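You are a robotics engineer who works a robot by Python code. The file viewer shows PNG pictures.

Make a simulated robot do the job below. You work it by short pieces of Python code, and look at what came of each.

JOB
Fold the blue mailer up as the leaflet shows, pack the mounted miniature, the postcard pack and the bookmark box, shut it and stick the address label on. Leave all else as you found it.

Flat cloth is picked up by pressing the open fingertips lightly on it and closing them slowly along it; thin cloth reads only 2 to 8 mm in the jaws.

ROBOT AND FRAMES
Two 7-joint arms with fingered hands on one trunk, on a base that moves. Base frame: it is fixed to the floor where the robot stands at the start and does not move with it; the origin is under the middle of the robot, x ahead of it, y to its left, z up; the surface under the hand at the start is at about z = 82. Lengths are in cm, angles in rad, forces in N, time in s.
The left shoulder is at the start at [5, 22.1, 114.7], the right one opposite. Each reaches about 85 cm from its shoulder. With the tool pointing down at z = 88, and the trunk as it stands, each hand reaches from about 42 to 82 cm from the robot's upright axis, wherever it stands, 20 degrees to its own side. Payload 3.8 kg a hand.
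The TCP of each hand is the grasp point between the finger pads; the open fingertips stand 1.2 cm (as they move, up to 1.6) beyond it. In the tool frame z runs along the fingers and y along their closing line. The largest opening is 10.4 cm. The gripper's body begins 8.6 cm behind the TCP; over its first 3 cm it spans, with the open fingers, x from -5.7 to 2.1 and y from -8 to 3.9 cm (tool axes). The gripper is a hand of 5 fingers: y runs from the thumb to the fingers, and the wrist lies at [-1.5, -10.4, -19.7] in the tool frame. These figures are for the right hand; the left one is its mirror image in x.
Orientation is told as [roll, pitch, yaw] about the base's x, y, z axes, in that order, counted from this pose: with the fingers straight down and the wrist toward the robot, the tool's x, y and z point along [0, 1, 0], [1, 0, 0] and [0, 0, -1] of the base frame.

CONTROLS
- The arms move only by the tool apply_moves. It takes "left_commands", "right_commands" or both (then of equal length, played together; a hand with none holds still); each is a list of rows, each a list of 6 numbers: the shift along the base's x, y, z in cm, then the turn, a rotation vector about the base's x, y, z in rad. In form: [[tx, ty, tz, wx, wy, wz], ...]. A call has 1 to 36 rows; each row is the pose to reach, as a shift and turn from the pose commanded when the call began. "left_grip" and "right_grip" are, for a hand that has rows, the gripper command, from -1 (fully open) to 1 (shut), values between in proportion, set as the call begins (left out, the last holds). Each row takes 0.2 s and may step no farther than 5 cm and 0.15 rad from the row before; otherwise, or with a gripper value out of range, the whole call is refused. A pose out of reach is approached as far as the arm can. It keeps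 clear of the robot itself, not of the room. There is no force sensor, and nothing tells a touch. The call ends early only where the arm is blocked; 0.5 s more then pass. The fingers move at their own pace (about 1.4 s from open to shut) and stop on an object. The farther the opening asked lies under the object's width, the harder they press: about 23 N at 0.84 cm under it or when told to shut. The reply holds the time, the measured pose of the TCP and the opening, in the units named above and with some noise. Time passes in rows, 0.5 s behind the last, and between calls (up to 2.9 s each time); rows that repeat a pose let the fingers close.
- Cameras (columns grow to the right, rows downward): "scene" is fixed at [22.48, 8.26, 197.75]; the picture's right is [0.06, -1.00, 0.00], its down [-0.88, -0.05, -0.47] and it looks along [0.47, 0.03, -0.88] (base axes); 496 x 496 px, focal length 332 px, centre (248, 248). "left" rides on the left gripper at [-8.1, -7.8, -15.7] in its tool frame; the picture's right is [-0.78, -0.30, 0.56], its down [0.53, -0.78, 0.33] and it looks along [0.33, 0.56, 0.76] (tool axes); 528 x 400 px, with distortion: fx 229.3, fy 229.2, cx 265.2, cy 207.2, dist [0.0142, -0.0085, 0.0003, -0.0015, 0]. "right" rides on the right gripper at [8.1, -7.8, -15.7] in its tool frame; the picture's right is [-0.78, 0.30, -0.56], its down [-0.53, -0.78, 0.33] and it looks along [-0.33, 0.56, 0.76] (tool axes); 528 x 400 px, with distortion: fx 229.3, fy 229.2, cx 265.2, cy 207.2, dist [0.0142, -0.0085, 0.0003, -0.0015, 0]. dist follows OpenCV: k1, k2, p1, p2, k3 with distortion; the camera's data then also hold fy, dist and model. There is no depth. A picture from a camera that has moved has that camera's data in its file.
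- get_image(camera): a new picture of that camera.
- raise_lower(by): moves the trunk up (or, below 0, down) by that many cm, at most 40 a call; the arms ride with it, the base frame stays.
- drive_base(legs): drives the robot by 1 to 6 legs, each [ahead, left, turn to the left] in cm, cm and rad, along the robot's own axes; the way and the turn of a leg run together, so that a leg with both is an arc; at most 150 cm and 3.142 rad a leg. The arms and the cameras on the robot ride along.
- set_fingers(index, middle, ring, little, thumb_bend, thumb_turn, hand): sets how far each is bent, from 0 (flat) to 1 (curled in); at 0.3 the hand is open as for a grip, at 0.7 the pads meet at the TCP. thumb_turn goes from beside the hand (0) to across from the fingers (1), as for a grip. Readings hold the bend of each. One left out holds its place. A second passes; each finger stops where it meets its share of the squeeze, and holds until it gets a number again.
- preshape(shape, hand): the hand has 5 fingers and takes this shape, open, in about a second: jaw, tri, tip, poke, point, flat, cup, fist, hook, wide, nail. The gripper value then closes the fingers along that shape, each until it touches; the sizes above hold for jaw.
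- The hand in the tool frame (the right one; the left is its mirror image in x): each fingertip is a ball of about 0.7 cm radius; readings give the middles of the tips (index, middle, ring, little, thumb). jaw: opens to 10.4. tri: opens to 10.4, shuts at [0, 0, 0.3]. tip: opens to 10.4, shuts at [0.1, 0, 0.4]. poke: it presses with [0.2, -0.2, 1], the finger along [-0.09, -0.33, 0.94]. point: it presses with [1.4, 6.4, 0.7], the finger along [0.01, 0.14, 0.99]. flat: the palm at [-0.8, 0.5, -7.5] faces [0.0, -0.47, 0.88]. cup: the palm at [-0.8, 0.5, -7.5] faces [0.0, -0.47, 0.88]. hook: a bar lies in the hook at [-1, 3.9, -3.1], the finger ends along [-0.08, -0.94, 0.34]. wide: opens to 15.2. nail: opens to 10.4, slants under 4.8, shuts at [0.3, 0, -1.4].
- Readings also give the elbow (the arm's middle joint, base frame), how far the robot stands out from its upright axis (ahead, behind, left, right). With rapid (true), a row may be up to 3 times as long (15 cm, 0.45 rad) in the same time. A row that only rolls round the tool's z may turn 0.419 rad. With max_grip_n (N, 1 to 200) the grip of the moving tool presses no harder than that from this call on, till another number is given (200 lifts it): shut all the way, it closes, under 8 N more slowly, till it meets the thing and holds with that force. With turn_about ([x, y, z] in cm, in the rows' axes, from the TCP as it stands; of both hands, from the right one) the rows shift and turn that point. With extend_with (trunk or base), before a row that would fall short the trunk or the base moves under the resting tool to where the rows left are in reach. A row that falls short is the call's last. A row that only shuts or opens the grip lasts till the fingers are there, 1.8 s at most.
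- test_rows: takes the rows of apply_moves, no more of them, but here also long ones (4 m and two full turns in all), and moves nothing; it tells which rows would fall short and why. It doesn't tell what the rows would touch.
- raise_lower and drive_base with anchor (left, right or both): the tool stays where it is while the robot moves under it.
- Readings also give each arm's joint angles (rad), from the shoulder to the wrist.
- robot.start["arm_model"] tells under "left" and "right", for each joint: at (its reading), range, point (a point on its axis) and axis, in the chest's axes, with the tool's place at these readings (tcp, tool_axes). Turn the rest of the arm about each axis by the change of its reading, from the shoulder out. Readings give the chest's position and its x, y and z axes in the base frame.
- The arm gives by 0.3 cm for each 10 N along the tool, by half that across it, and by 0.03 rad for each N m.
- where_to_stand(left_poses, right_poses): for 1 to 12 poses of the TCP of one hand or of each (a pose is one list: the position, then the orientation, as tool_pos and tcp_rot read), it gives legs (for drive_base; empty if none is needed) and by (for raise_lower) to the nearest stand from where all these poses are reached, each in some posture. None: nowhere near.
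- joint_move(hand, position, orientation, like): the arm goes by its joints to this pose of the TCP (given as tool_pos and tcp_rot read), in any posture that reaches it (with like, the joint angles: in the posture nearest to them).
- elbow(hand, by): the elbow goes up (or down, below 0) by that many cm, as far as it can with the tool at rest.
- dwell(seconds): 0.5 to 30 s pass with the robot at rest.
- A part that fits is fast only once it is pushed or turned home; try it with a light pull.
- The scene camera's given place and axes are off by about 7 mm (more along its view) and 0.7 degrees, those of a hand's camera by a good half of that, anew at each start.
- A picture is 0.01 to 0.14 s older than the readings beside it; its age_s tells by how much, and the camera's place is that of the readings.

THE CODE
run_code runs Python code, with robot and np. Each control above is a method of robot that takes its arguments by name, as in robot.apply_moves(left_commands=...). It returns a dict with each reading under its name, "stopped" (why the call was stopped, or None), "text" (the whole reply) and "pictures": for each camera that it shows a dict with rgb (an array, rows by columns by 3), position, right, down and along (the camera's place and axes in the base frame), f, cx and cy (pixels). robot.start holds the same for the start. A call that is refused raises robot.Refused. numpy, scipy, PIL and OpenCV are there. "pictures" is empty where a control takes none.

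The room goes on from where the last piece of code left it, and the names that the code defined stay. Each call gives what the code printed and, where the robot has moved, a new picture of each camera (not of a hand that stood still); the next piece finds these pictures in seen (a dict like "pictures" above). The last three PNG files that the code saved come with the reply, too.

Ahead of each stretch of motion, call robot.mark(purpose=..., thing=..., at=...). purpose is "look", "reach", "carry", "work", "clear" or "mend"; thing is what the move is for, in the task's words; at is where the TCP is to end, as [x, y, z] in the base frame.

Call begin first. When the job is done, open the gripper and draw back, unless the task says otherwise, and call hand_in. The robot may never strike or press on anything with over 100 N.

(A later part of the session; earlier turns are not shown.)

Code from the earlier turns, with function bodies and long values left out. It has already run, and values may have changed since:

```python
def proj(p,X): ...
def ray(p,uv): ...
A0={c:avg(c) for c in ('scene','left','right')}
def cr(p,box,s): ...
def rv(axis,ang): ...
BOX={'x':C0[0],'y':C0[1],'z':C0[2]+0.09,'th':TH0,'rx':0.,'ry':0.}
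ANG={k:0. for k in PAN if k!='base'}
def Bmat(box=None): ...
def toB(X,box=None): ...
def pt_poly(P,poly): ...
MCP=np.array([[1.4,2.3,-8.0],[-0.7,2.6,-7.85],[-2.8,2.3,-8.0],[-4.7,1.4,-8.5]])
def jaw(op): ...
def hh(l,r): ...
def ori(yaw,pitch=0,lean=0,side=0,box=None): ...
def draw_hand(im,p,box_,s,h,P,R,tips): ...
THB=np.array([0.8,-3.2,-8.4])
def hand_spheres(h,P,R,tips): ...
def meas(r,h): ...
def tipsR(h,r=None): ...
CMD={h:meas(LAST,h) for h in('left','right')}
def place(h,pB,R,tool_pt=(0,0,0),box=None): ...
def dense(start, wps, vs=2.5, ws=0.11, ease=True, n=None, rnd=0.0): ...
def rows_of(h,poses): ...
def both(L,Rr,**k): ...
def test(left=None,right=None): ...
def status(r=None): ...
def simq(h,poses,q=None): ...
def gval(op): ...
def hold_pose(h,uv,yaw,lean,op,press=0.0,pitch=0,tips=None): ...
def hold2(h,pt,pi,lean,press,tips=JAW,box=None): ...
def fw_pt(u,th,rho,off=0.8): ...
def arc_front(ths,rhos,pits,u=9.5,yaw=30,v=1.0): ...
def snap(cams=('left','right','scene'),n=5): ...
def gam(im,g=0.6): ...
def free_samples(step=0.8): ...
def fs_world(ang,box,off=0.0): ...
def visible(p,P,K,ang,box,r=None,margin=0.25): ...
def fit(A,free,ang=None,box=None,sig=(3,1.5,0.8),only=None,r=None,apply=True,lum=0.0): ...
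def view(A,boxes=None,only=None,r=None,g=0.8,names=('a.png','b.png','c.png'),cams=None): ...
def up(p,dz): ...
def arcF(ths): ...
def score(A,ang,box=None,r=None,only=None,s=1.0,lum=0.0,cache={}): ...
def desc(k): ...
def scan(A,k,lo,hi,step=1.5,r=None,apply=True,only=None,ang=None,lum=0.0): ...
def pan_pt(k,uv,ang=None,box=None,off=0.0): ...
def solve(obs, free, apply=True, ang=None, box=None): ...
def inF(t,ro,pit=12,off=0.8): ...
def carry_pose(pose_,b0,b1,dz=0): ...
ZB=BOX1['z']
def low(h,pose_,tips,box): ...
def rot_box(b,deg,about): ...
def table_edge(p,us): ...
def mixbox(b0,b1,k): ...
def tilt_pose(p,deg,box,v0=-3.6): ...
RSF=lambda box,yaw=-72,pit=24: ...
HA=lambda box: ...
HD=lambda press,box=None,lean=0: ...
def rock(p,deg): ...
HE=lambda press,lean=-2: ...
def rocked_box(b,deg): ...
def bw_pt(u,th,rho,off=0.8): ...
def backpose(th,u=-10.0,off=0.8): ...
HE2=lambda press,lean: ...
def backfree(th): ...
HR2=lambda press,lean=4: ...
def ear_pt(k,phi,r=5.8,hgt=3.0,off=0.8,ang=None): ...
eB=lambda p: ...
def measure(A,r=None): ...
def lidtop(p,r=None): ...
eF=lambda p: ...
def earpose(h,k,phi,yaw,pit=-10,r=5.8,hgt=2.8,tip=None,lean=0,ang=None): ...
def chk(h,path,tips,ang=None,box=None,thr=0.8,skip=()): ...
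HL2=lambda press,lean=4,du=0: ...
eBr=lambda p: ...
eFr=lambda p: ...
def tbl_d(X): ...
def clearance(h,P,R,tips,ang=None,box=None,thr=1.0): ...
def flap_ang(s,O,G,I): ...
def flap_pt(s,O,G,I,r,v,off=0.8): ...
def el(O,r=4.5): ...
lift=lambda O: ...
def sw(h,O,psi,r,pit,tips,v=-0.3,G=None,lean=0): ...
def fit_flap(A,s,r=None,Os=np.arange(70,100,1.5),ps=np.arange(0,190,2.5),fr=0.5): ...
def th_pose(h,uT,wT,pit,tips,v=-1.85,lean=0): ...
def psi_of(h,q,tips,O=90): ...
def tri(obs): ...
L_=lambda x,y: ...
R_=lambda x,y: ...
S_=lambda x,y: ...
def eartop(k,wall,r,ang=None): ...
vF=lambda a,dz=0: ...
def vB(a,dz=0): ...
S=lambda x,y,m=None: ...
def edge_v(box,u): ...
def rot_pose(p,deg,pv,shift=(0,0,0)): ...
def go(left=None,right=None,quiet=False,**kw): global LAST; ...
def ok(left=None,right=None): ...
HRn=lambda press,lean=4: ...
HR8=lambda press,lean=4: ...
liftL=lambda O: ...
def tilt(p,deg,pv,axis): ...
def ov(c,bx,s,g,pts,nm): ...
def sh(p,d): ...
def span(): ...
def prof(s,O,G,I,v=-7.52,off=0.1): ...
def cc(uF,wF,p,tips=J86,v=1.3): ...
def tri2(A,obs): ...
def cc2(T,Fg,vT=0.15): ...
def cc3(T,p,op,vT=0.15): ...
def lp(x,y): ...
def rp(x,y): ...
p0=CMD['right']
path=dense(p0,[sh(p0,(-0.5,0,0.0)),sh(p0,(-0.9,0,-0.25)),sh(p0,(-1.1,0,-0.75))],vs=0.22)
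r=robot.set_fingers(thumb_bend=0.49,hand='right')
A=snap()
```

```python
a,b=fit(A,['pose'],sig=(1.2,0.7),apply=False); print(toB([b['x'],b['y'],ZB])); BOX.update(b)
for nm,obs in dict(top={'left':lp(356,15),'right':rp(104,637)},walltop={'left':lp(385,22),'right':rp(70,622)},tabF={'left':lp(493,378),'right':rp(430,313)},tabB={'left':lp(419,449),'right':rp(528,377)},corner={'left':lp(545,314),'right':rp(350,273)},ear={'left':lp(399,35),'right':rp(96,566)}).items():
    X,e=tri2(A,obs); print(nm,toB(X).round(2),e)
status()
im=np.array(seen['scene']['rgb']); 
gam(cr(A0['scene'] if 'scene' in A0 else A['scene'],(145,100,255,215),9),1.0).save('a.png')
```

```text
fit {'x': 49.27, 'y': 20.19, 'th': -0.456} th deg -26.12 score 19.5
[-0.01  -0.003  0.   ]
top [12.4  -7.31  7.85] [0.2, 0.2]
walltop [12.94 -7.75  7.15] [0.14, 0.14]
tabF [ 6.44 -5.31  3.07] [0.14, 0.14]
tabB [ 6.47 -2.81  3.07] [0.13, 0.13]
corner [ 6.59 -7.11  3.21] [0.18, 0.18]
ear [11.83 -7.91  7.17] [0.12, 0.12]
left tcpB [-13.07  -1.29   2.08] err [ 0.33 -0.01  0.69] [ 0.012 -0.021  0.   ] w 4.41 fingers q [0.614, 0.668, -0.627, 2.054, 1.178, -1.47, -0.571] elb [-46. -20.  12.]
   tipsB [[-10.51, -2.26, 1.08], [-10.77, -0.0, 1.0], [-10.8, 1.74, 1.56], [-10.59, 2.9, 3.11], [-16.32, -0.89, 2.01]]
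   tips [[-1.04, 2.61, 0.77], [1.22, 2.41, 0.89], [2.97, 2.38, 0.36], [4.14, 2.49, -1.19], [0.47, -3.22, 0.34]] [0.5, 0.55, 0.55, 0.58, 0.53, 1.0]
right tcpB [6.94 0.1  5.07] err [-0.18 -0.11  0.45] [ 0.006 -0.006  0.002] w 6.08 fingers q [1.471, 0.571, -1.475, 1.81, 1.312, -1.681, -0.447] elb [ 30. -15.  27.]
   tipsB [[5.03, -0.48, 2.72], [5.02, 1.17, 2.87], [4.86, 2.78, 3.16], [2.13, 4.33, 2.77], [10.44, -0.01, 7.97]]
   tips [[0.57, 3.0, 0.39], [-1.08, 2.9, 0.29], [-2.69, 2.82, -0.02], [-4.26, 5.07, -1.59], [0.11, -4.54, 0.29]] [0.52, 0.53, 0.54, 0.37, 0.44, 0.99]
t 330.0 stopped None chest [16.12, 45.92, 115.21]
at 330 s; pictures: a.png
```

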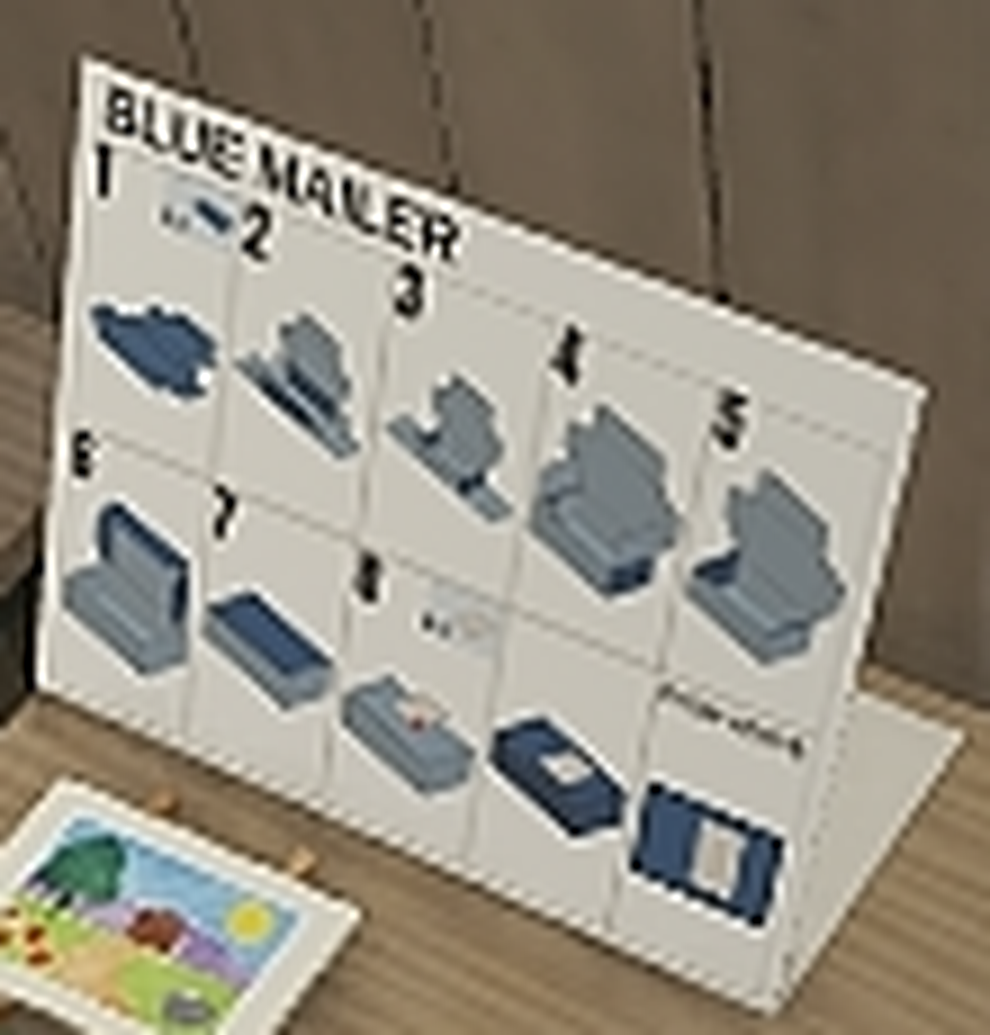

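```python
PALM=np.array([-0.8,0.5,-7.5]); PN=np.array([0,-0.47,0.88]); PN/=np.linalg.norm(PN); PA=np.array([0,PN[2],-PN[1]])
def palm_pose(u,w,tl=0,v=1.0,a=0,yaw=90):
    # tl: palm tilt, + = lower on the inside (left)
    R=ori(yaw,28.1,0); R=rv(Bmat()@np.array([0,-1.,0]),np.radians(tl))@R
    return place('right',(u,v,w),R,PALM+a*PA)
p=palm_pose(12.8,7.6,18); print((Bmat().T@p[1]@PN).round(2),toB(p[0]+p[1]@np.array([-1.5,-10.4,-19.7])).round(1))
for yaw in (90,75,60):
  for tl in (0,18):
    t=palm_pose(12.8,7.6,tl,yaw=yaw,a=1.0); h=palm_pose(12.8,13.5,0,yaw=yaw,a=1.0)
    path=dense(CMD['right'],[sh(CMD['right'],(-1,0,8)),h,t],vs=3,ws=0.14)
    print(yaw,tl,len(path),ok(None,path))
print(robot.start['arm_model']['right'])
```

```text
[ 0.31  0.   -0.95] [25.7  1.7 17.7]
90 0 16 True
90 18 16 True
75 0 16 True
75 18 16 True
60 0 16 True
60 18 16 True
{'at': [1.66365, 0.62605, -1.09746, 1.89438, -2.08776, 1.75231, -2.05582], 'range': [[-1.15192, 2.96706], [-0.40143, 2.56563], [-2.56563, 2.56563], [0.03491, 2.51327], [-2.86234, 2.86234], [-2.00713, 2.00713], [-3.00197, 3.00197]], 'point': [[3.97, -15.22, 0.02], [3.97, -22.12, 0.02], [11.04, -27.25, 0.68], [28.94, -37.1, 3.71], [33.7, -28.93, 9.14], [38.07, -9.52, 19.23], [41.96, -9.52, 15.35]], 'axis': [[0.0, -1.0, -0.0001], [0.093, 0.0001, -0.9957], [0.8068, -0.586, 0.0753], [-0.3487, -0.3695, 0.8613], [0.1956, 0.8701, 0.4524], [-0.6244, 0.4662, -0.6266], [0.7084, 0.0002, -0.7058]], 'slides': [False, False, False, False, False, False, False], 'tcp': [51.19, -8.02, 1.17], 'tool_axes': [[-0.0002, 1.0, 0.0001], [0.99, 0.0002, 0.141], [0.141, 0.0002, -0.99]]}
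at 330 s; pictures: scene
```

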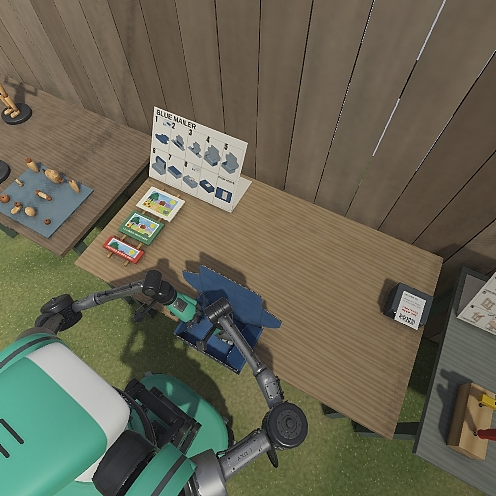

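```python
print(MCP,THB,[(round((m-PALM)@PA,2),round((m-PALM)@PN,2)) for m in np.array(MCP)],(THB-PALM)@PA,(THB-PALM)@PN)
ANG.update(Or=80,Gr=42,Ir=82)
p0=CMD['right']; hv=palm_pose(13.2,18.3,0,v=0.9,a=0)
mid=place('right',(8.0,0.2,11.5),ori(90,-22,0))
path=dense(p0,[sh(p0,(-0.6,0,1.6))+(1.2,),mid,hv],vs=2.5,ws=0.14)
print(len(path),chk('right',path,jaw(8.0),thr=0.8))
if ok(None,path):
    robot.mark(purpose='mend',thing='right inner panel of the blue mailer',at=hv[0].round(1).tolist())
    r=go(None,path,right_grip=gval(8.0),quiet=True)
    r=robot.preshape(shape='flat',hand='right'); LAST=r; status(r)
    T_=np.array(r['right_fingertips']); print([(round((m-PALM)@PA,2),round((m-PALM)@PN,2)) for m in T_])
    A=snap()
    view(A,g=0.7,only=[])
```

```text
[[ 1.4   2.3  -8.  ]
 [-0.7   2.6  -7.85]
 [-2.8   2.3  -8.  ]
 [-4.7   1.4  -8.5 ]] [ 0.8 -3.2 -8.4] [(np.float64(1.35), np.float64(-1.29)), (np.float64(1.69), np.float64(-1.3)), (np.float64(1.35), np.float64(-1.29)), (np.float64(0.32), np.float64(-1.31))] -3.687676245773225 0.9492333255632626
12 {('Ir', 'thumb'): (0.28, 0), ('Gr', 'thumb'): (0.73, 11)}
left tcpB [-13.12  -1.2    2.14] err [0.28 0.08 0.75] [ 0.009 -0.018 -0.001] w 4.41 fingers q [0.613, 0.668, -0.628, 2.053, 1.176, -1.468, -0.574] elb [-46. -20.  13.]
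   tipsB [[-10.56, -2.17, 1.13], [-10.86, -0.01, 1.09], [-10.84, 1.83, 1.6], [-10.62, 2.99, 3.14], [-16.36, -0.8, 2.08]]
   tips [[-1.04, 2.61, 0.77], [1.13, 2.37, 0.85], [2.97, 2.38, 0.36], [4.14, 2.49, -1.19], [0.47, -3.22, 0.34]] [0.5, 0.55, 0.55, 0.58, 0.53, 1.0]
right tcpB [10.21  0.01 11.45] err [ 0.11 -0.09 -0.  ] [-0.003  0.005 -0.001] w 9.57 flat q [0.983, 1.122, -0.934, 1.758, 2.372, -1.178, -1.36] elb [ 40. -29.  24.]
   tipsB [[3.04, -1.19, 18.05], [2.06, 1.14, 17.47], [2.81, 3.28, 17.65], [5.35, 5.35, 17.45], [7.63, -4.56, 17.87]]
   tips [[1.22, 9.45, -2.4], [-1.11, 10.04, -1.43], [-3.25, 9.47, -1.95], [-5.32, 7.14, -2.98], [4.59, 5.32, -4.41]] [0.01, 0.04, 0.03, 0.07, 0.33, 0.21]
t 333.9 stopped None chest [16.2, 45.89, 115.24]
[(np.float64(10.3), np.float64(0.28)), (np.float64(11.27), np.float64(0.86)), (np.float64(10.53), np.float64(0.67)), (np.float64(7.99), np.float64(0.86)), (np.float64(5.71), np.float64(0.45))]
at 334 s; pictures: scene, right, a.png, b.png, c.png
```

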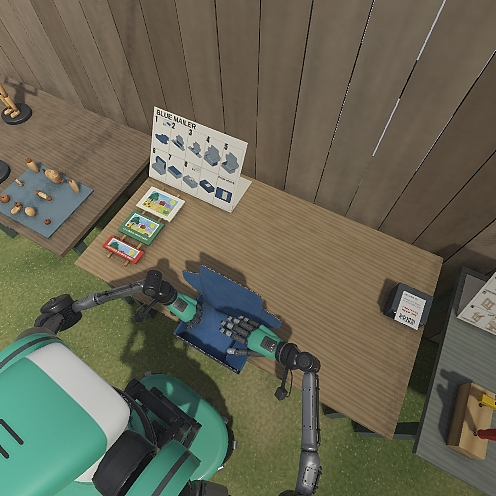

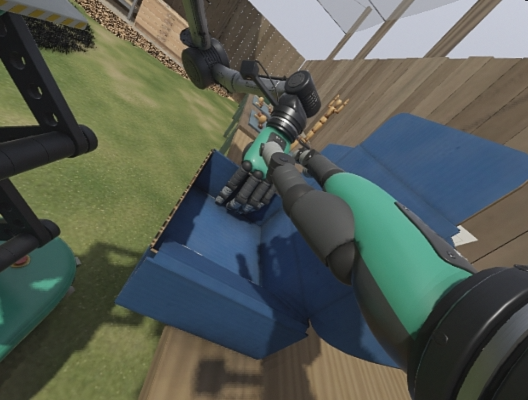

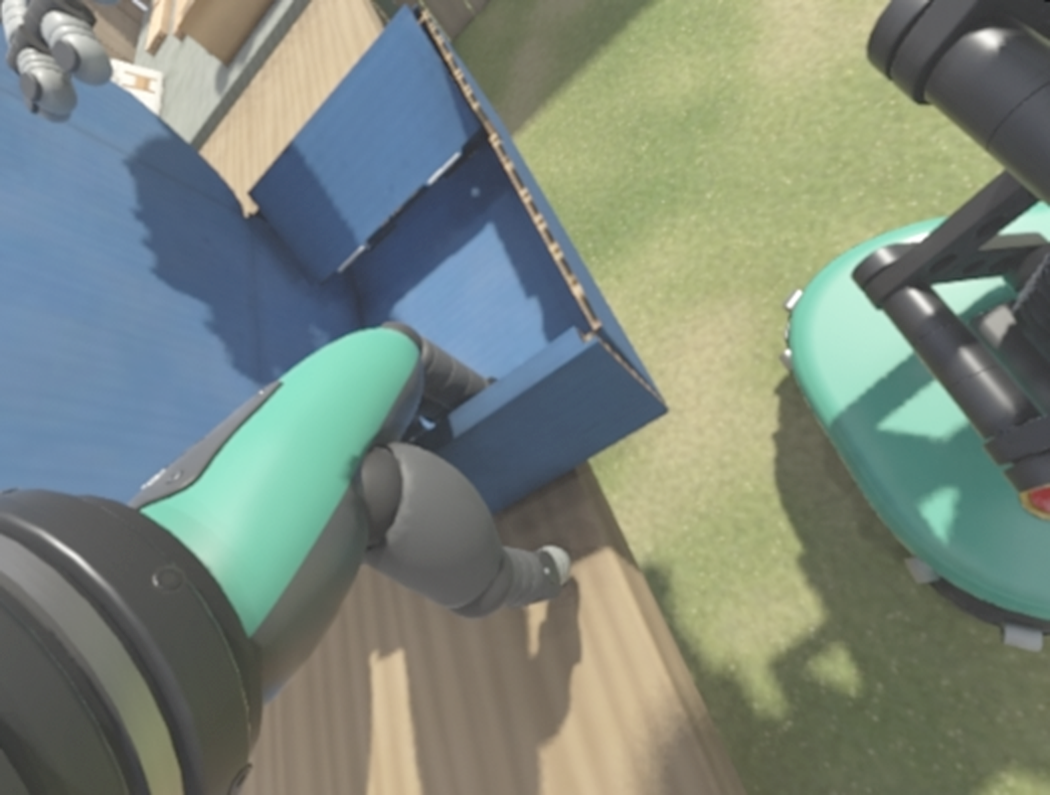

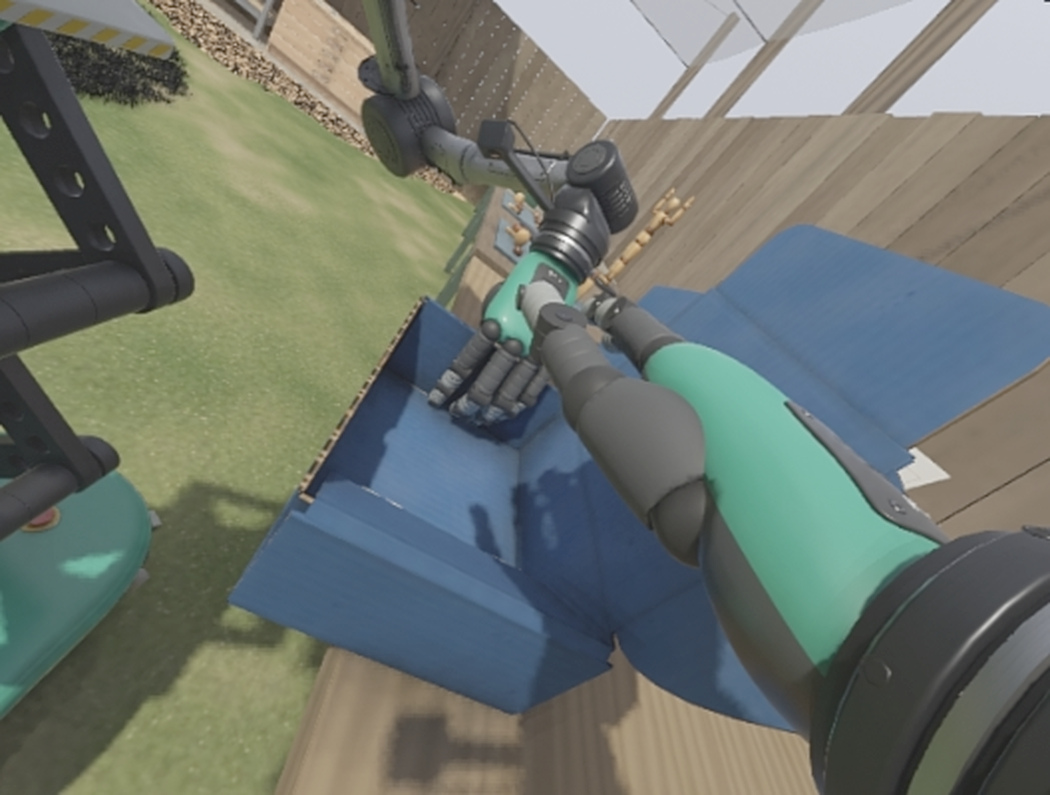

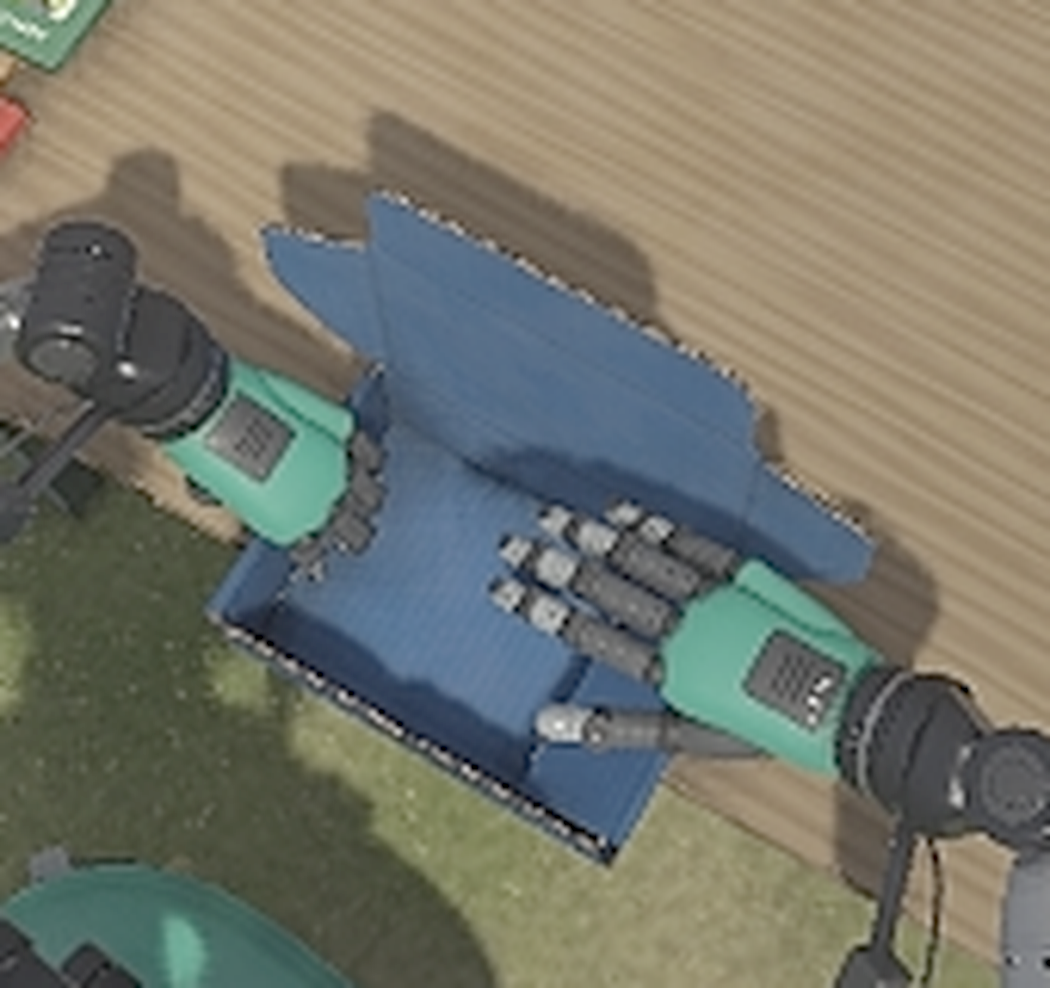

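```python
P_,R_=meas(LAST,'right')
def tray(uv):
    d=ray(A['right'],uv)[0]; return R_.T@(np.array(A['right']['position'])-P_),R_.T@d
def onx(uv,x):
    o,d=tray(uv); return o+d*(x-o[0])/d[0]
# jaw posture pixels (crop 110,130 scale 4.038) from the earlier picture with opening 8.9
for nm,uv in dict(bulge=rp(825,590),base=rp(955,530),mcp=rp(690,715),ip=rp(555,745),tip=rp(522,765)).items():
    print(nm,[onx(uv,x).round(2) for x in (0.0,0.8)])
im=gam(cr(A['right'],(240,120,380,300),6),0.7); im.save('a.png')
for nm,uv in dict(tip=(272,149),base=(342,261)).items(): print(nm,tray(uv))
print(proj(A['right'],P_+R_@np.array([4.59,5.32,-4.41])),proj(A['right'],P_+R_@THB))
```

```text
bulge [array([ 0.  , -2.66, -6.24]), array([ 0.8 , -3.14, -7.15])]
base [array([ 0.  , -2.11, -8.36]), array([ 0.8 , -2.63, -9.07])]
mcp [array([ 0.  , -4.36, -3.87]), array([ 0.8 , -4.67, -5.01])]
ip [array([ 0.  , -4.87, -0.17]), array([ 0.8 , -5.13, -1.66])]
tip [array([ 0.  , -5.23,  0.78]), array([ 0.8 , -5.46, -0.8 ])]
tip (array([  8.411,  -7.639, -15.841]), array([-0.21 ,  0.737,  0.643]))
base (array([  8.411,  -7.639, -15.841]), array([-0.662,  0.438,  0.608]))
[[272.414 150.955]] [[332.786 274.086]]
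at 334 s; pictures: a.png
```

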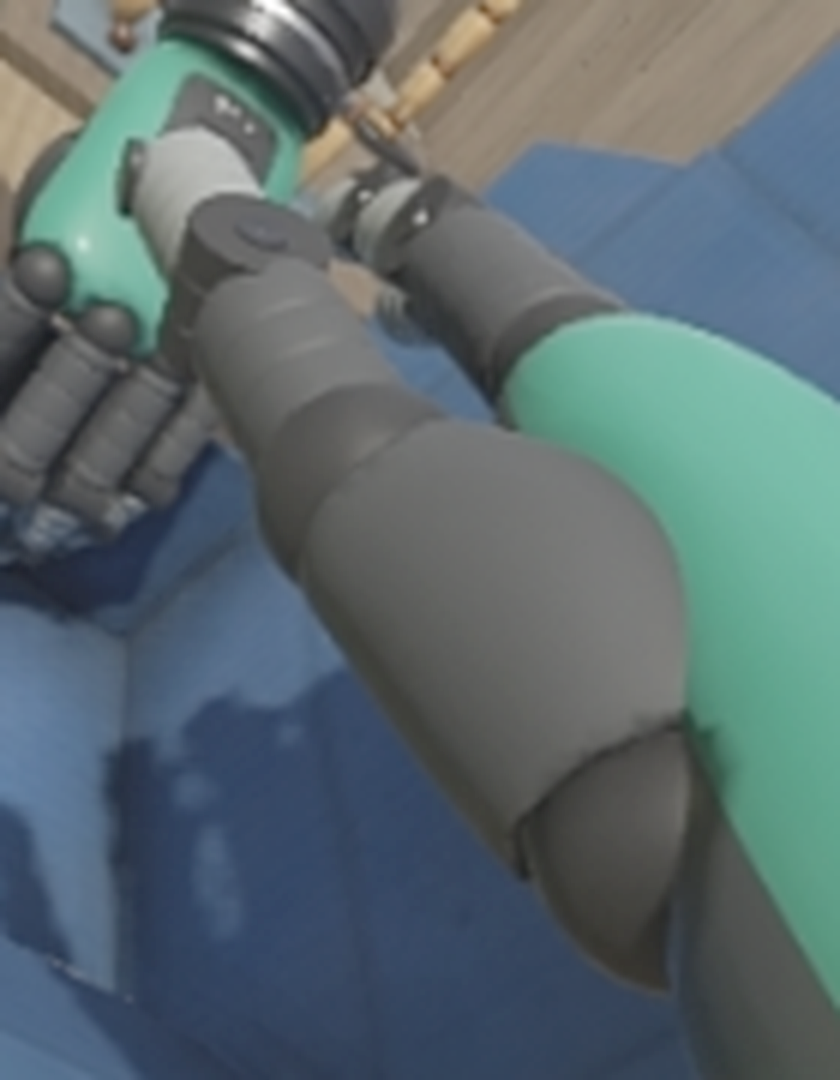

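```python
a,b=fit(A,['pose'],sig=(1.2,0.7),apply=False); print(toB([b['x'],b['y'],ZB])); BOX.update(b)
gam(cr(A['right'],(130,215,230,295),10),0.6).save('a.png')
gam(cr(A['left'],(180,0,260,100),10),0.6).save('b.png')
```

```text
fit {'x': 49.42, 'y': 20.52, 'th': -0.459} th deg -26.32 score 29.85
[-0.363 -0.007  0.   ]
at 334 s; pictures: a.png, b.png
```

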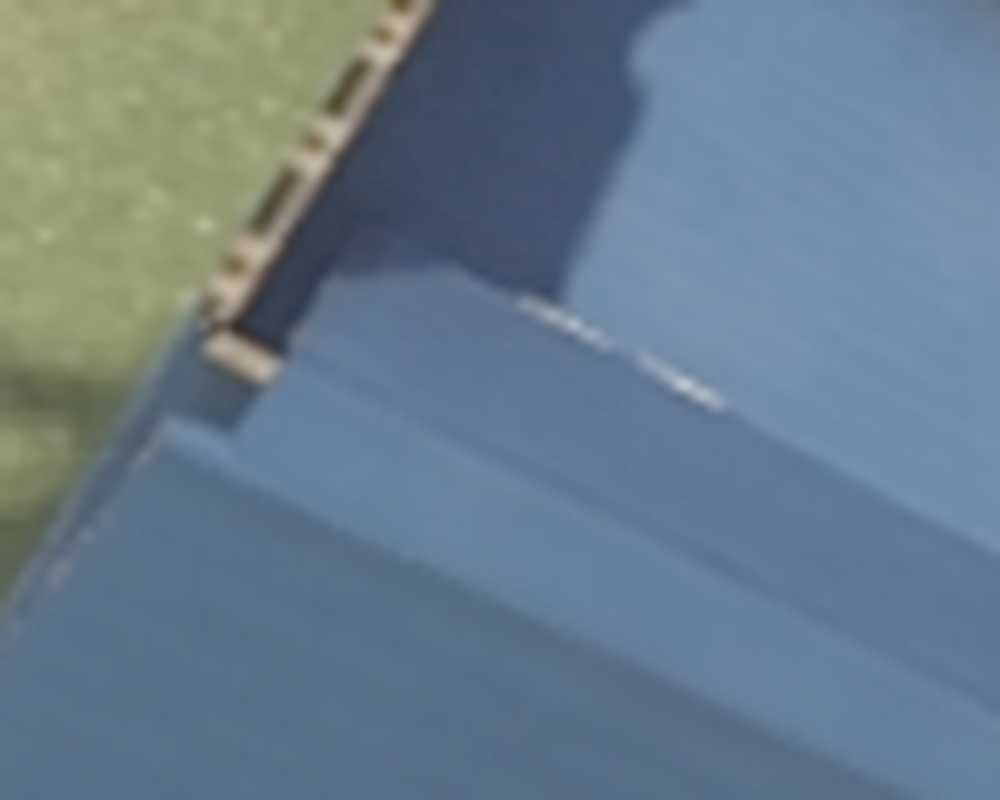

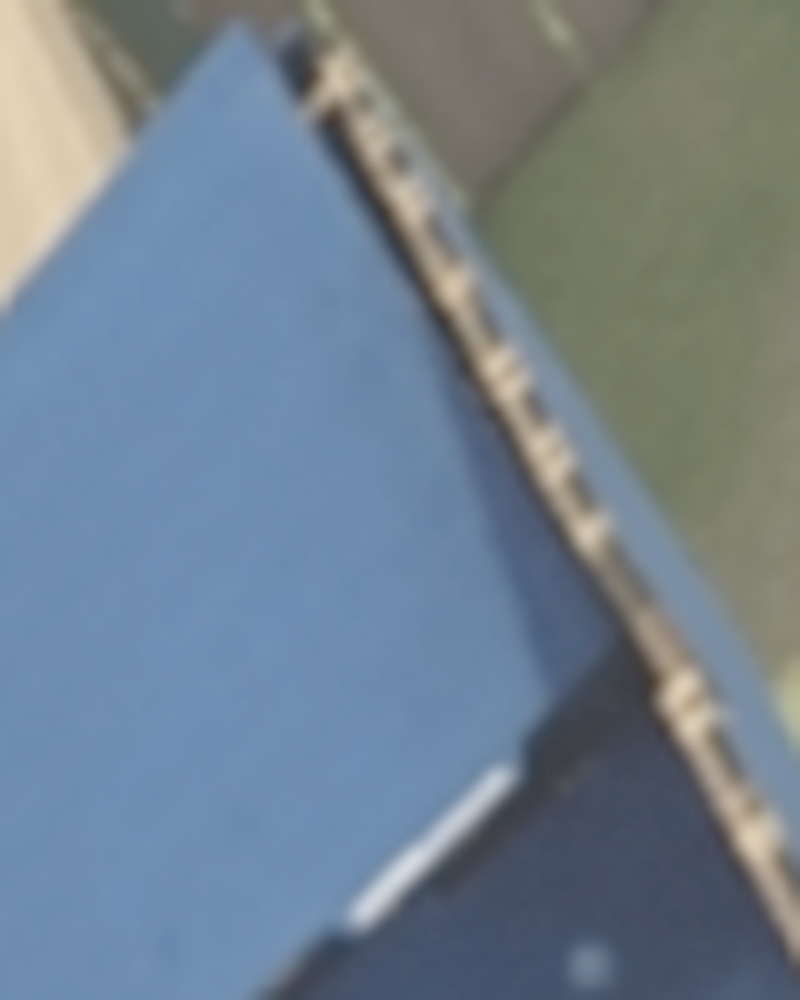

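```python
L_=lambda x,y:(180+x/10-.5,y/10-.5); Rr_=lambda x,y:(130+x/10-.5,215+y/10-.5)
for nm,obs in dict(top={'left':L_(240,15),'right':Rr_(290,360)},walltop={'left':L_(292,35),'right':Rr_(168,428)},tabF={'left':L_(512,770),'right':Rr_(520,300)},tabB={'left':L_(350,925),'right':Rr_(725,408)},ear={'left':L_(338,60),'right':Rr_(212,340)}).items():
    X,e=tri2(A,obs); print(nm,toB(X).round(2),e)
def onv(c,uv,v):
    o=toB(A[c]['position']); d=Bmat().T@ray(A[c],uv)[0]; return (o+d*(v-o[1])/d[1]).round(2)
print(toB(A['right']['position']))
print('edge v',edge_v(BOX,12),edge_v(BOX,-11))
```

```text
top [12.38 -7.32  8.08] [0.12, 0.12]
walltop [12.83 -7.67  7.46] [0.04, 0.04]
tabF [ 6.31 -5.26  3.71] [0.1, 0.1]
tabB [ 6.31 -2.76  3.72] [0.07, 0.07]
ear [11.86 -7.84  7.34] [0.15, 0.15]
[24.849 -8.288 21.779]
edge v -1.97 -2.74
at 334 s; pictures: none, as the robot has not moved
```

```python
FLAT=np.array(LAST['right_fingertips'])
pa=palm_pose(11.0,10.6,0,v=1.6); pb=palm_pose(11.0,9.15,0,v=1.6)
path=dense(CMD['right'],[pa,pb+(0.4,)],vs=2.2)
print(len(path))
if ok(None,path):
    robot.mark(purpose='mend',thing='right inner panel of the blue mailer',at=pb[0].round(1).tolist())
    r=go(None,path)
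    A=snap()
    view(A,g=0.7,only=[],cams=['left','right'])
```

```text
9
left tcpB [-12.75  -1.23   2.14] err [0.28 0.09 0.75] [ 0.009 -0.017 -0.001] w 4.41 fingers q [0.613, 0.668, -0.628, 2.053, 1.178, -1.468, -0.574] elb [-45. -20.  13.]
   tipsB [[-10.19, -2.2, 1.13], [-10.49, -0.04, 1.09], [-10.49, 1.8, 1.6], [-10.27, 2.96, 3.14], [-16.0, -0.85, 2.08]]
   tips [[-1.04, 2.61, 0.77], [1.13, 2.37, 0.85], [2.97, 2.38, 0.36], [4.14, 2.49, -1.19], [0.47, -3.22, 0.34]] [0.5, 0.55, 0.55, 0.58, 0.53, 1.0]
right tcpB [8.17 0.83 2.35] err [0.27 0.03 0.05] [-0.001  0.008 -0.005] w 0.0 flat q [0.88, 0.995, -1.012, 1.637, 2.3, -1.093, -1.504] elb [ 38. -28.  21.]
   tipsB [[0.94, -0.3, 9.08], [-0.2, 2.03, 9.15], [0.7, 4.13, 9.17], [3.23, 6.37, 9.3], [5.49, -3.22, 9.13]]
   tips [[1.17, 9.57, -2.46], [-1.16, 10.61, -1.98], [-3.26, 9.84, -2.42], [-5.51, 7.69, -3.74], [4.07, 5.58, -4.68]] [0.0, 0.0, 0.0, 0.0, 0.7, 0.0]
t 336.2 stopped None chest [16.21, 45.89, 115.23]
at 336 s; pictures: scene, right, a.png, b.png
```

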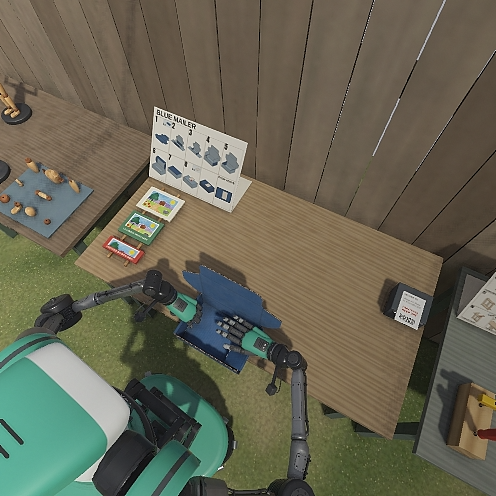

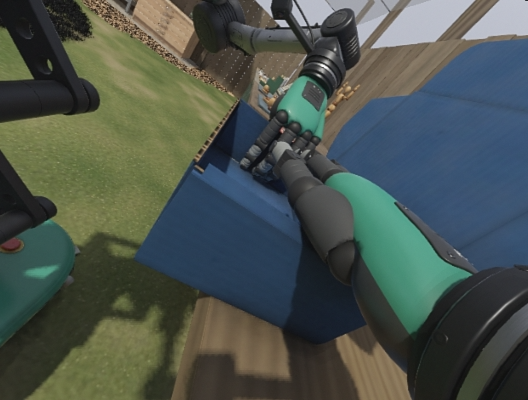

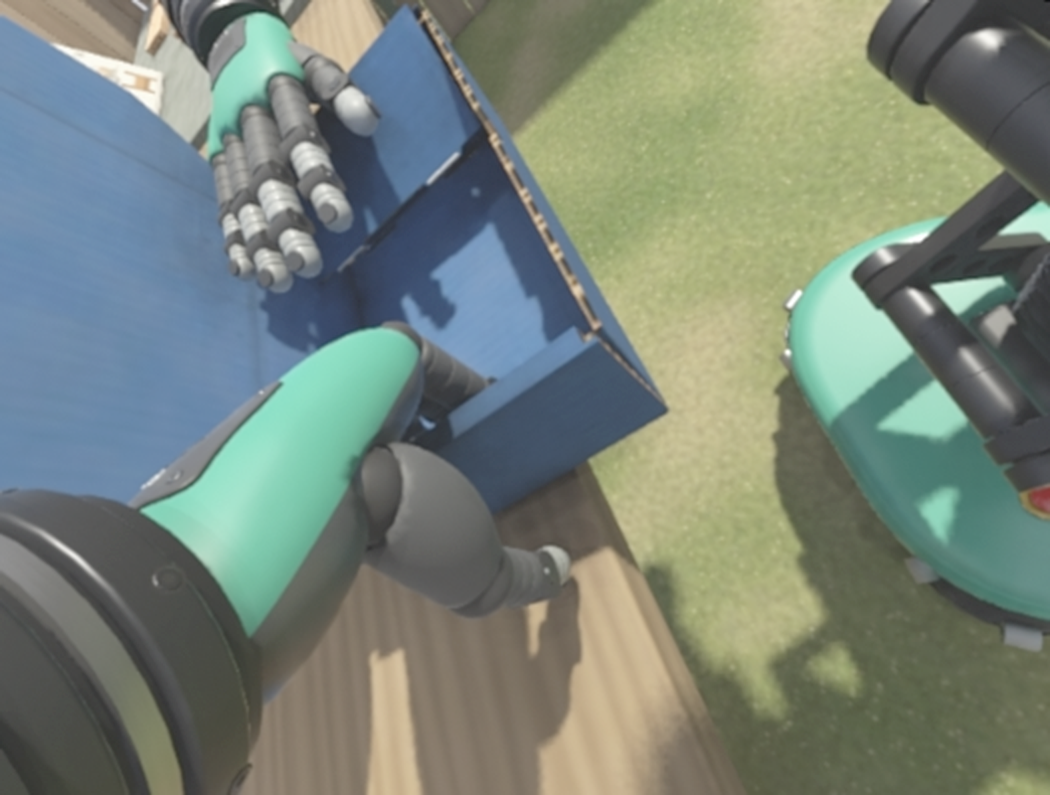

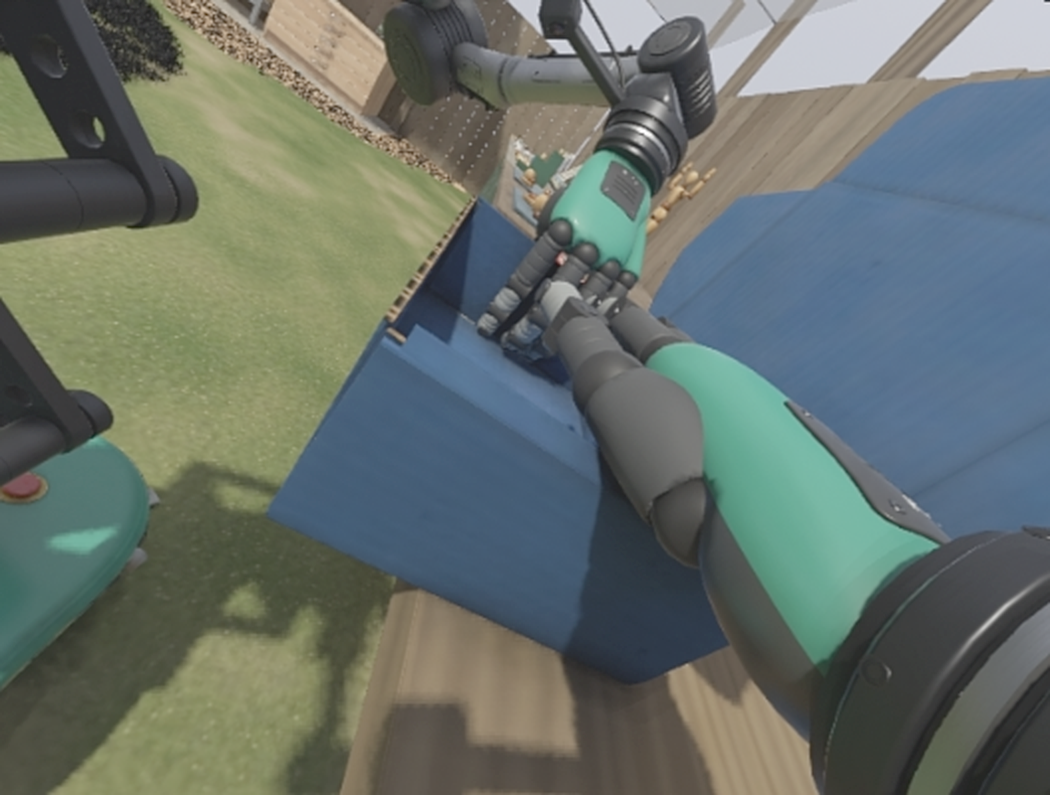

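```python
pb=palm_pose(10.8,8.25,0,v=1.6)
path=dense(CMD['right'],[pb],n=4)
r=go(None,path)
A=snap()
view(A,boxes={'left':(130,0,310,160),'right':(150,110,370,310)},g=0.6,only=[],cams=['left','right'])
```

```text
left tcpB [-12.78  -1.26   2.14] err [0.25 0.06 0.75] [ 0.011 -0.017  0.001] w 4.41 fingers q [0.613, 0.668, -0.628, 2.051, 1.176, -1.466, -0.574] elb [-45. -20.  13.]
   tipsB [[-10.22, -2.22, 1.13], [-10.53, 0.0, 1.23], [-10.52, 1.78, 1.6], [-10.31, 2.94, 3.15], [-16.03, -0.88, 2.08]]
   tips [[-1.04, 2.61, 0.77], [1.19, 2.36, 0.72], [2.97, 2.38, 0.36], [4.14, 2.49, -1.19], [0.47, -3.22, 0.34]] [0.5, 0.55, 0.55, 0.58, 0.53, 1.0]
right tcpB [7.87 0.77 2.08] err [ 0.16 -0.03  0.68] [-0.002 -0.002 -0.005] w 0.0 flat q [0.881, 0.984, -1.018, 1.634, 2.283, -1.086, -1.496] elb [ 39. -28.  21.]
   tipsB [[0.56, -0.35, 8.74], [-0.57, 1.98, 8.8], [0.33, 4.08, 8.82], [2.81, 6.35, 9.06], [5.0, -3.28, 8.9]]
   tips [[1.17, 9.57, -2.46], [-1.16, 10.61, -1.98], [-3.26, 9.84, -2.42], [-5.54, 7.78, -3.79], [4.07, 5.71, -4.69]] [0.0, 0.0, 0.0, 0.0, 0.32, 0.0]
t 337.4 stopped None chest [16.12, 45.81, 115.34]
at 337 s; pictures: scene, right, a.png, b.png
```

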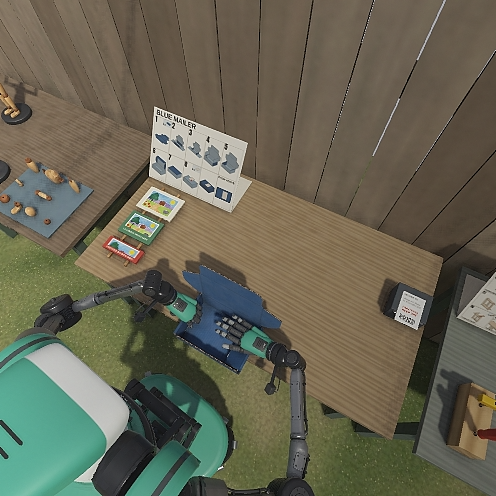

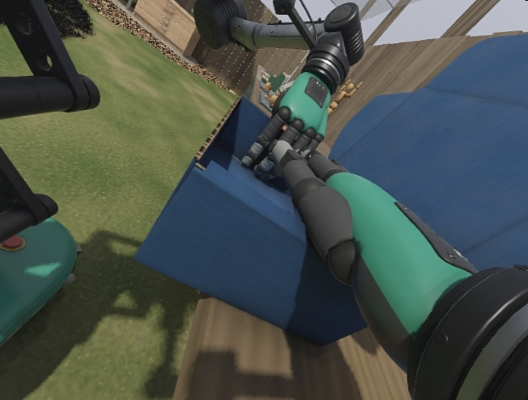

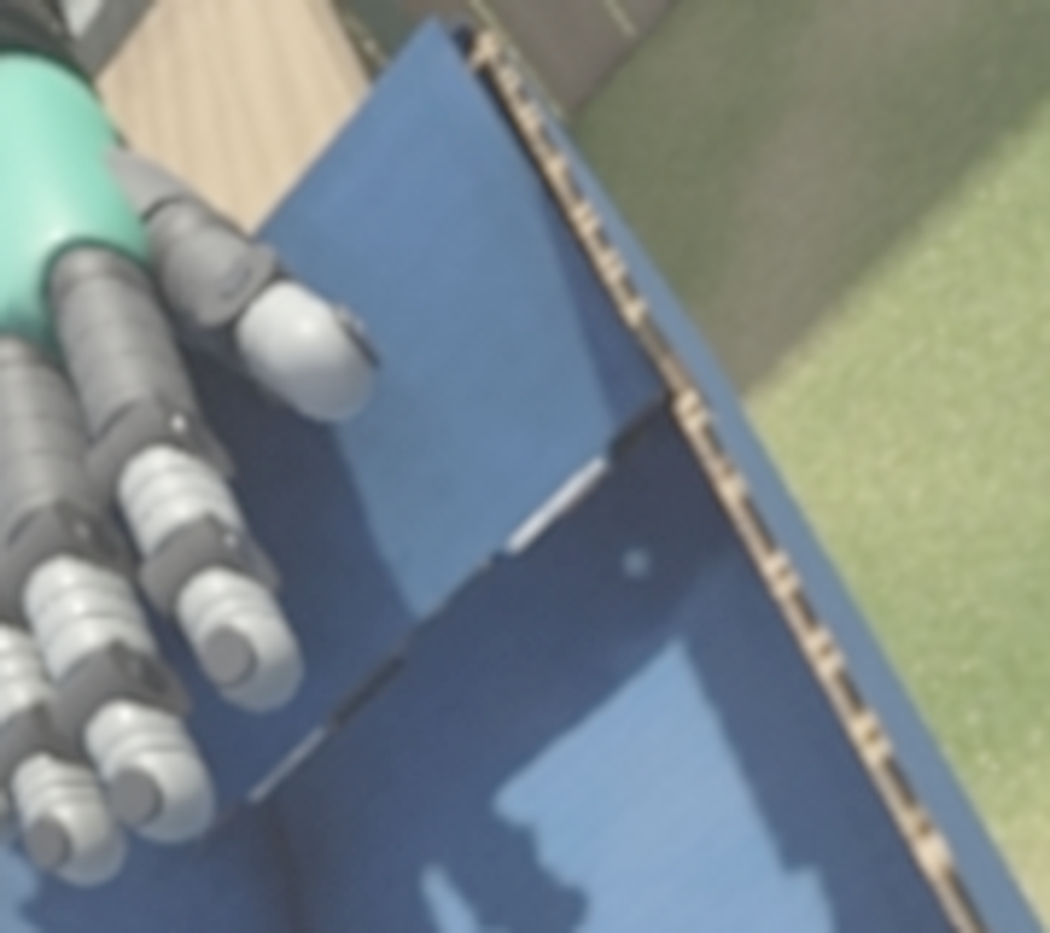

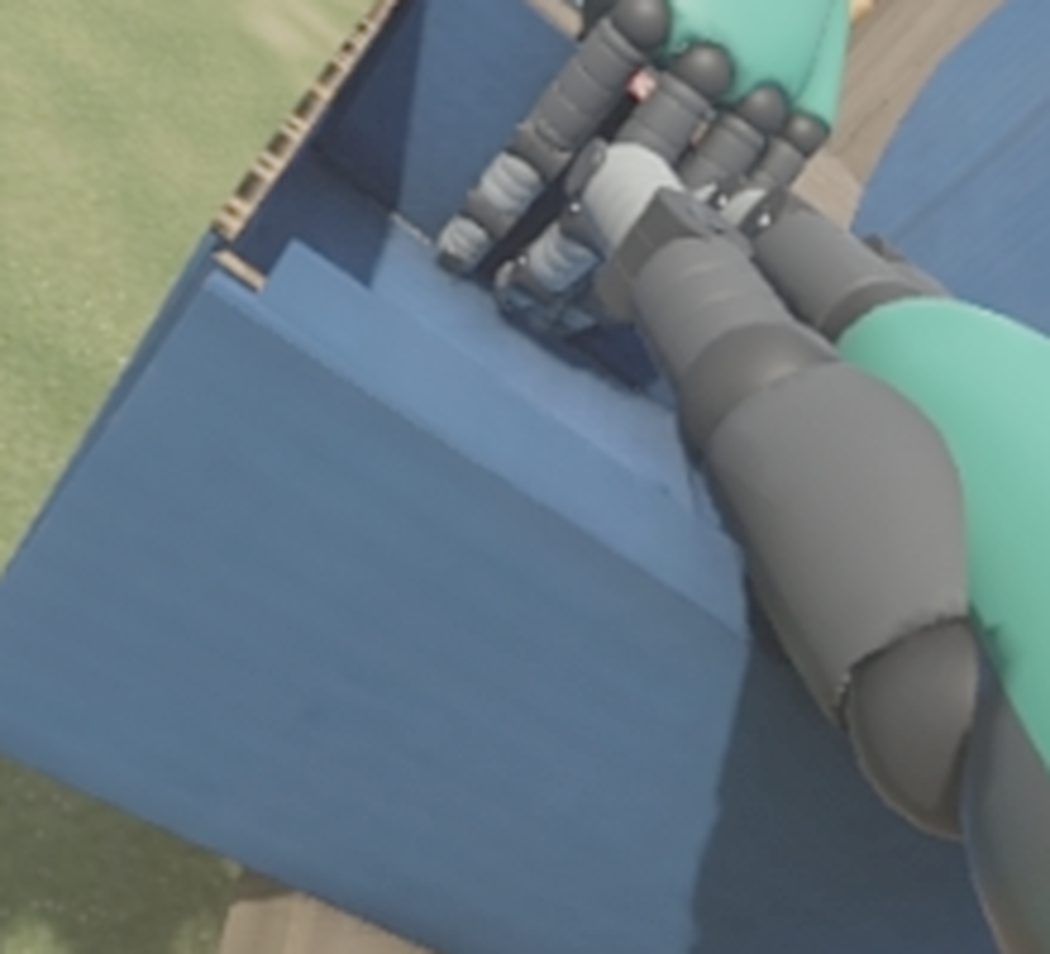

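```python
L_=lambda x,y:(130+x/5.833-.5,y/5.833-.5); Rr_=lambda x,y:(150+x/4.773-.5,110+y/4.773-.5)
for nm,obs in dict(top={'left':L_(435,14),'right':Rr_(294,238)},walltop={'left':L_(466,26),'right':Rr_(210,275)},ear={'left':L_(488,38),'right':Rr_(218,255)}).items():
    X,e=tri2(A,obs); print(nm,toB(X).round(2),e)
print('tab',onv('left',L_(605,462),-5.26),onv('left',L_(510,548),-2.76))
print('G corner',onv('right',Rr_(259,297),-7.35),'I corner',onv('right',Rr_(294,238),-7.35))
gam(cr(A['right'],(180,145,230,195),20),0.6).save('a.png')
gam(cr(A['left'],(190,0,230,30),25),0.6).save('b.png')
```

```text
top [12.27 -7.32  8.02] [0.13, 0.13]
walltop [12.61 -7.67  7.41] [0.06, 0.06]
ear [11.93 -7.8   7.28] [0.16, 0.16]
tab [ 7.23 -5.26  2.74] [ 6.88 -2.76  3.03]
G corner [16.84 -7.35  9.71] I corner [16.19 -7.35  9.8 ]
at 337 s; pictures: a.png, b.png
```

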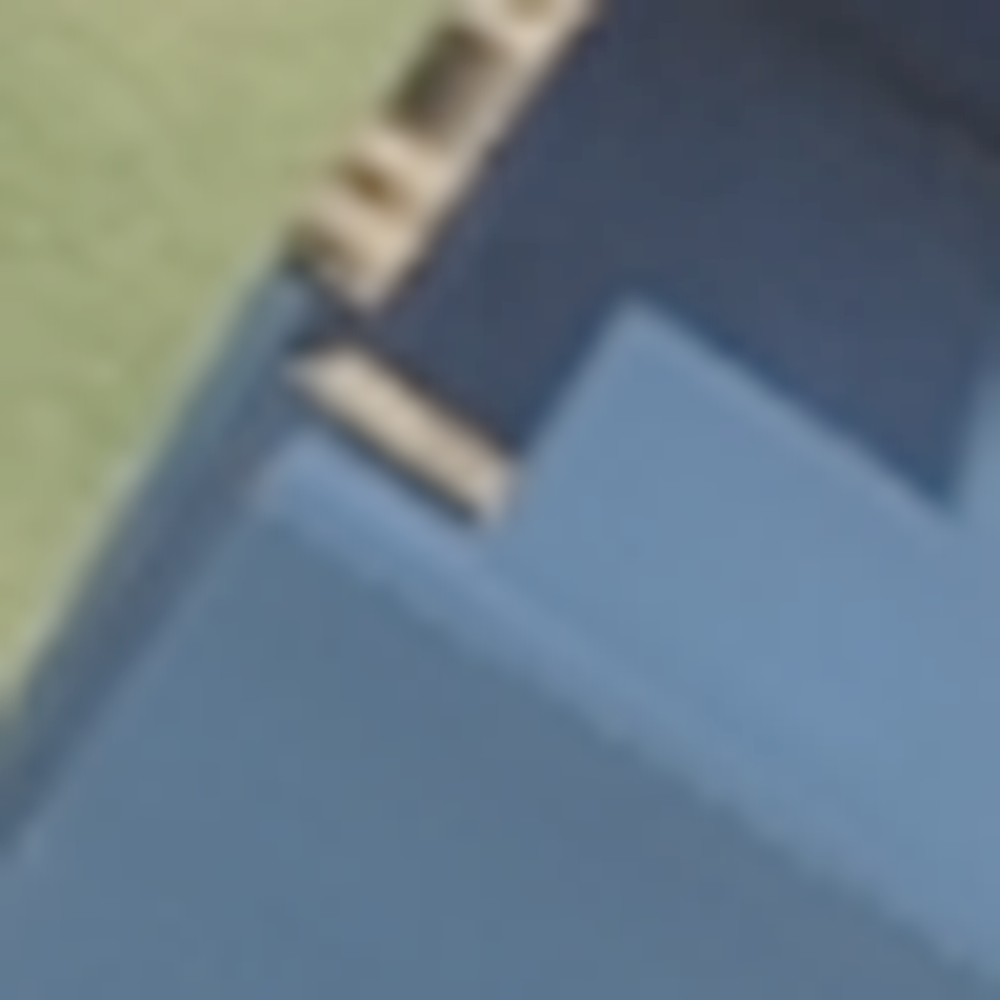

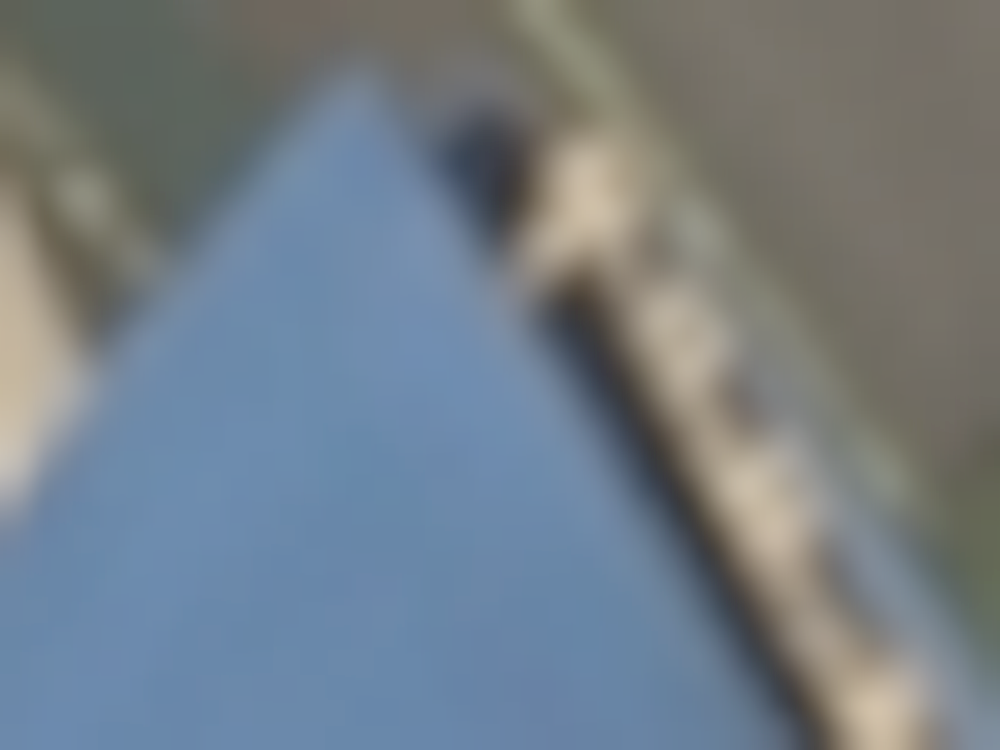

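```python
path=dense(CMD['right'],[palm_pose(11.35,8.2,0,v=1.6),palm_pose(11.5,7.45,0,v=1.6)],n=7)
r=go(None,path)
A=snap()
view(A,boxes={'left':(130,0,310,160),'right':(150,110,370,310)},g=0.6,only=[],cams=['left','right'])
```

```text
left tcpB [-12.66  -1.18   2.14] err [0.38 0.14 0.75] [ 0.009 -0.019  0.001] w 4.41 fingers q [0.611, 0.668, -0.628, 2.051, 1.175, -1.466, -0.574] elb [-45. -20.  13.]
   tipsB [[-10.09, -2.14, 1.14], [-10.4, 0.08, 1.23], [-10.4, 1.86, 1.6], [-10.19, 3.02, 3.15], [-15.91, -0.8, 2.08]]
   tips [[-1.04, 2.61, 0.77], [1.19, 2.36, 0.72], [2.97, 2.38, 0.36], [4.14, 2.49, -1.19], [0.47, -3.22, 0.34]] [0.5, 0.55, 0.55, 0.58, 0.53, 1.0]
right tcpB [8.48 0.75 1.84] err [ 0.07 -0.05  1.24] [-0.005 -0.017 -0.006] w 0.0 flat q [0.883, 0.988, -1.016, 1.625, 2.276, -1.098, -1.494] elb [ 39. -28.  20.]
   tipsB [[1.07, -0.34, 8.39], [-0.06, 2.0, 8.43], [0.84, 4.09, 8.46], [3.31, 6.36, 8.73], [5.59, -3.17, 8.58]]
   tips [[1.17, 9.57, -2.46], [-1.16, 10.61, -1.98], [-3.26, 9.84, -2.42], [-5.54, 7.78, -3.79], [3.97, 5.61, -4.68]] [0.0, 0.0, 0.0, 0.0, 0.7, 0.0]
t 339.0 stopped None chest [15.94, 46.07, 115.37]
at 339 s; pictures: scene, right, a.png, b.png
```

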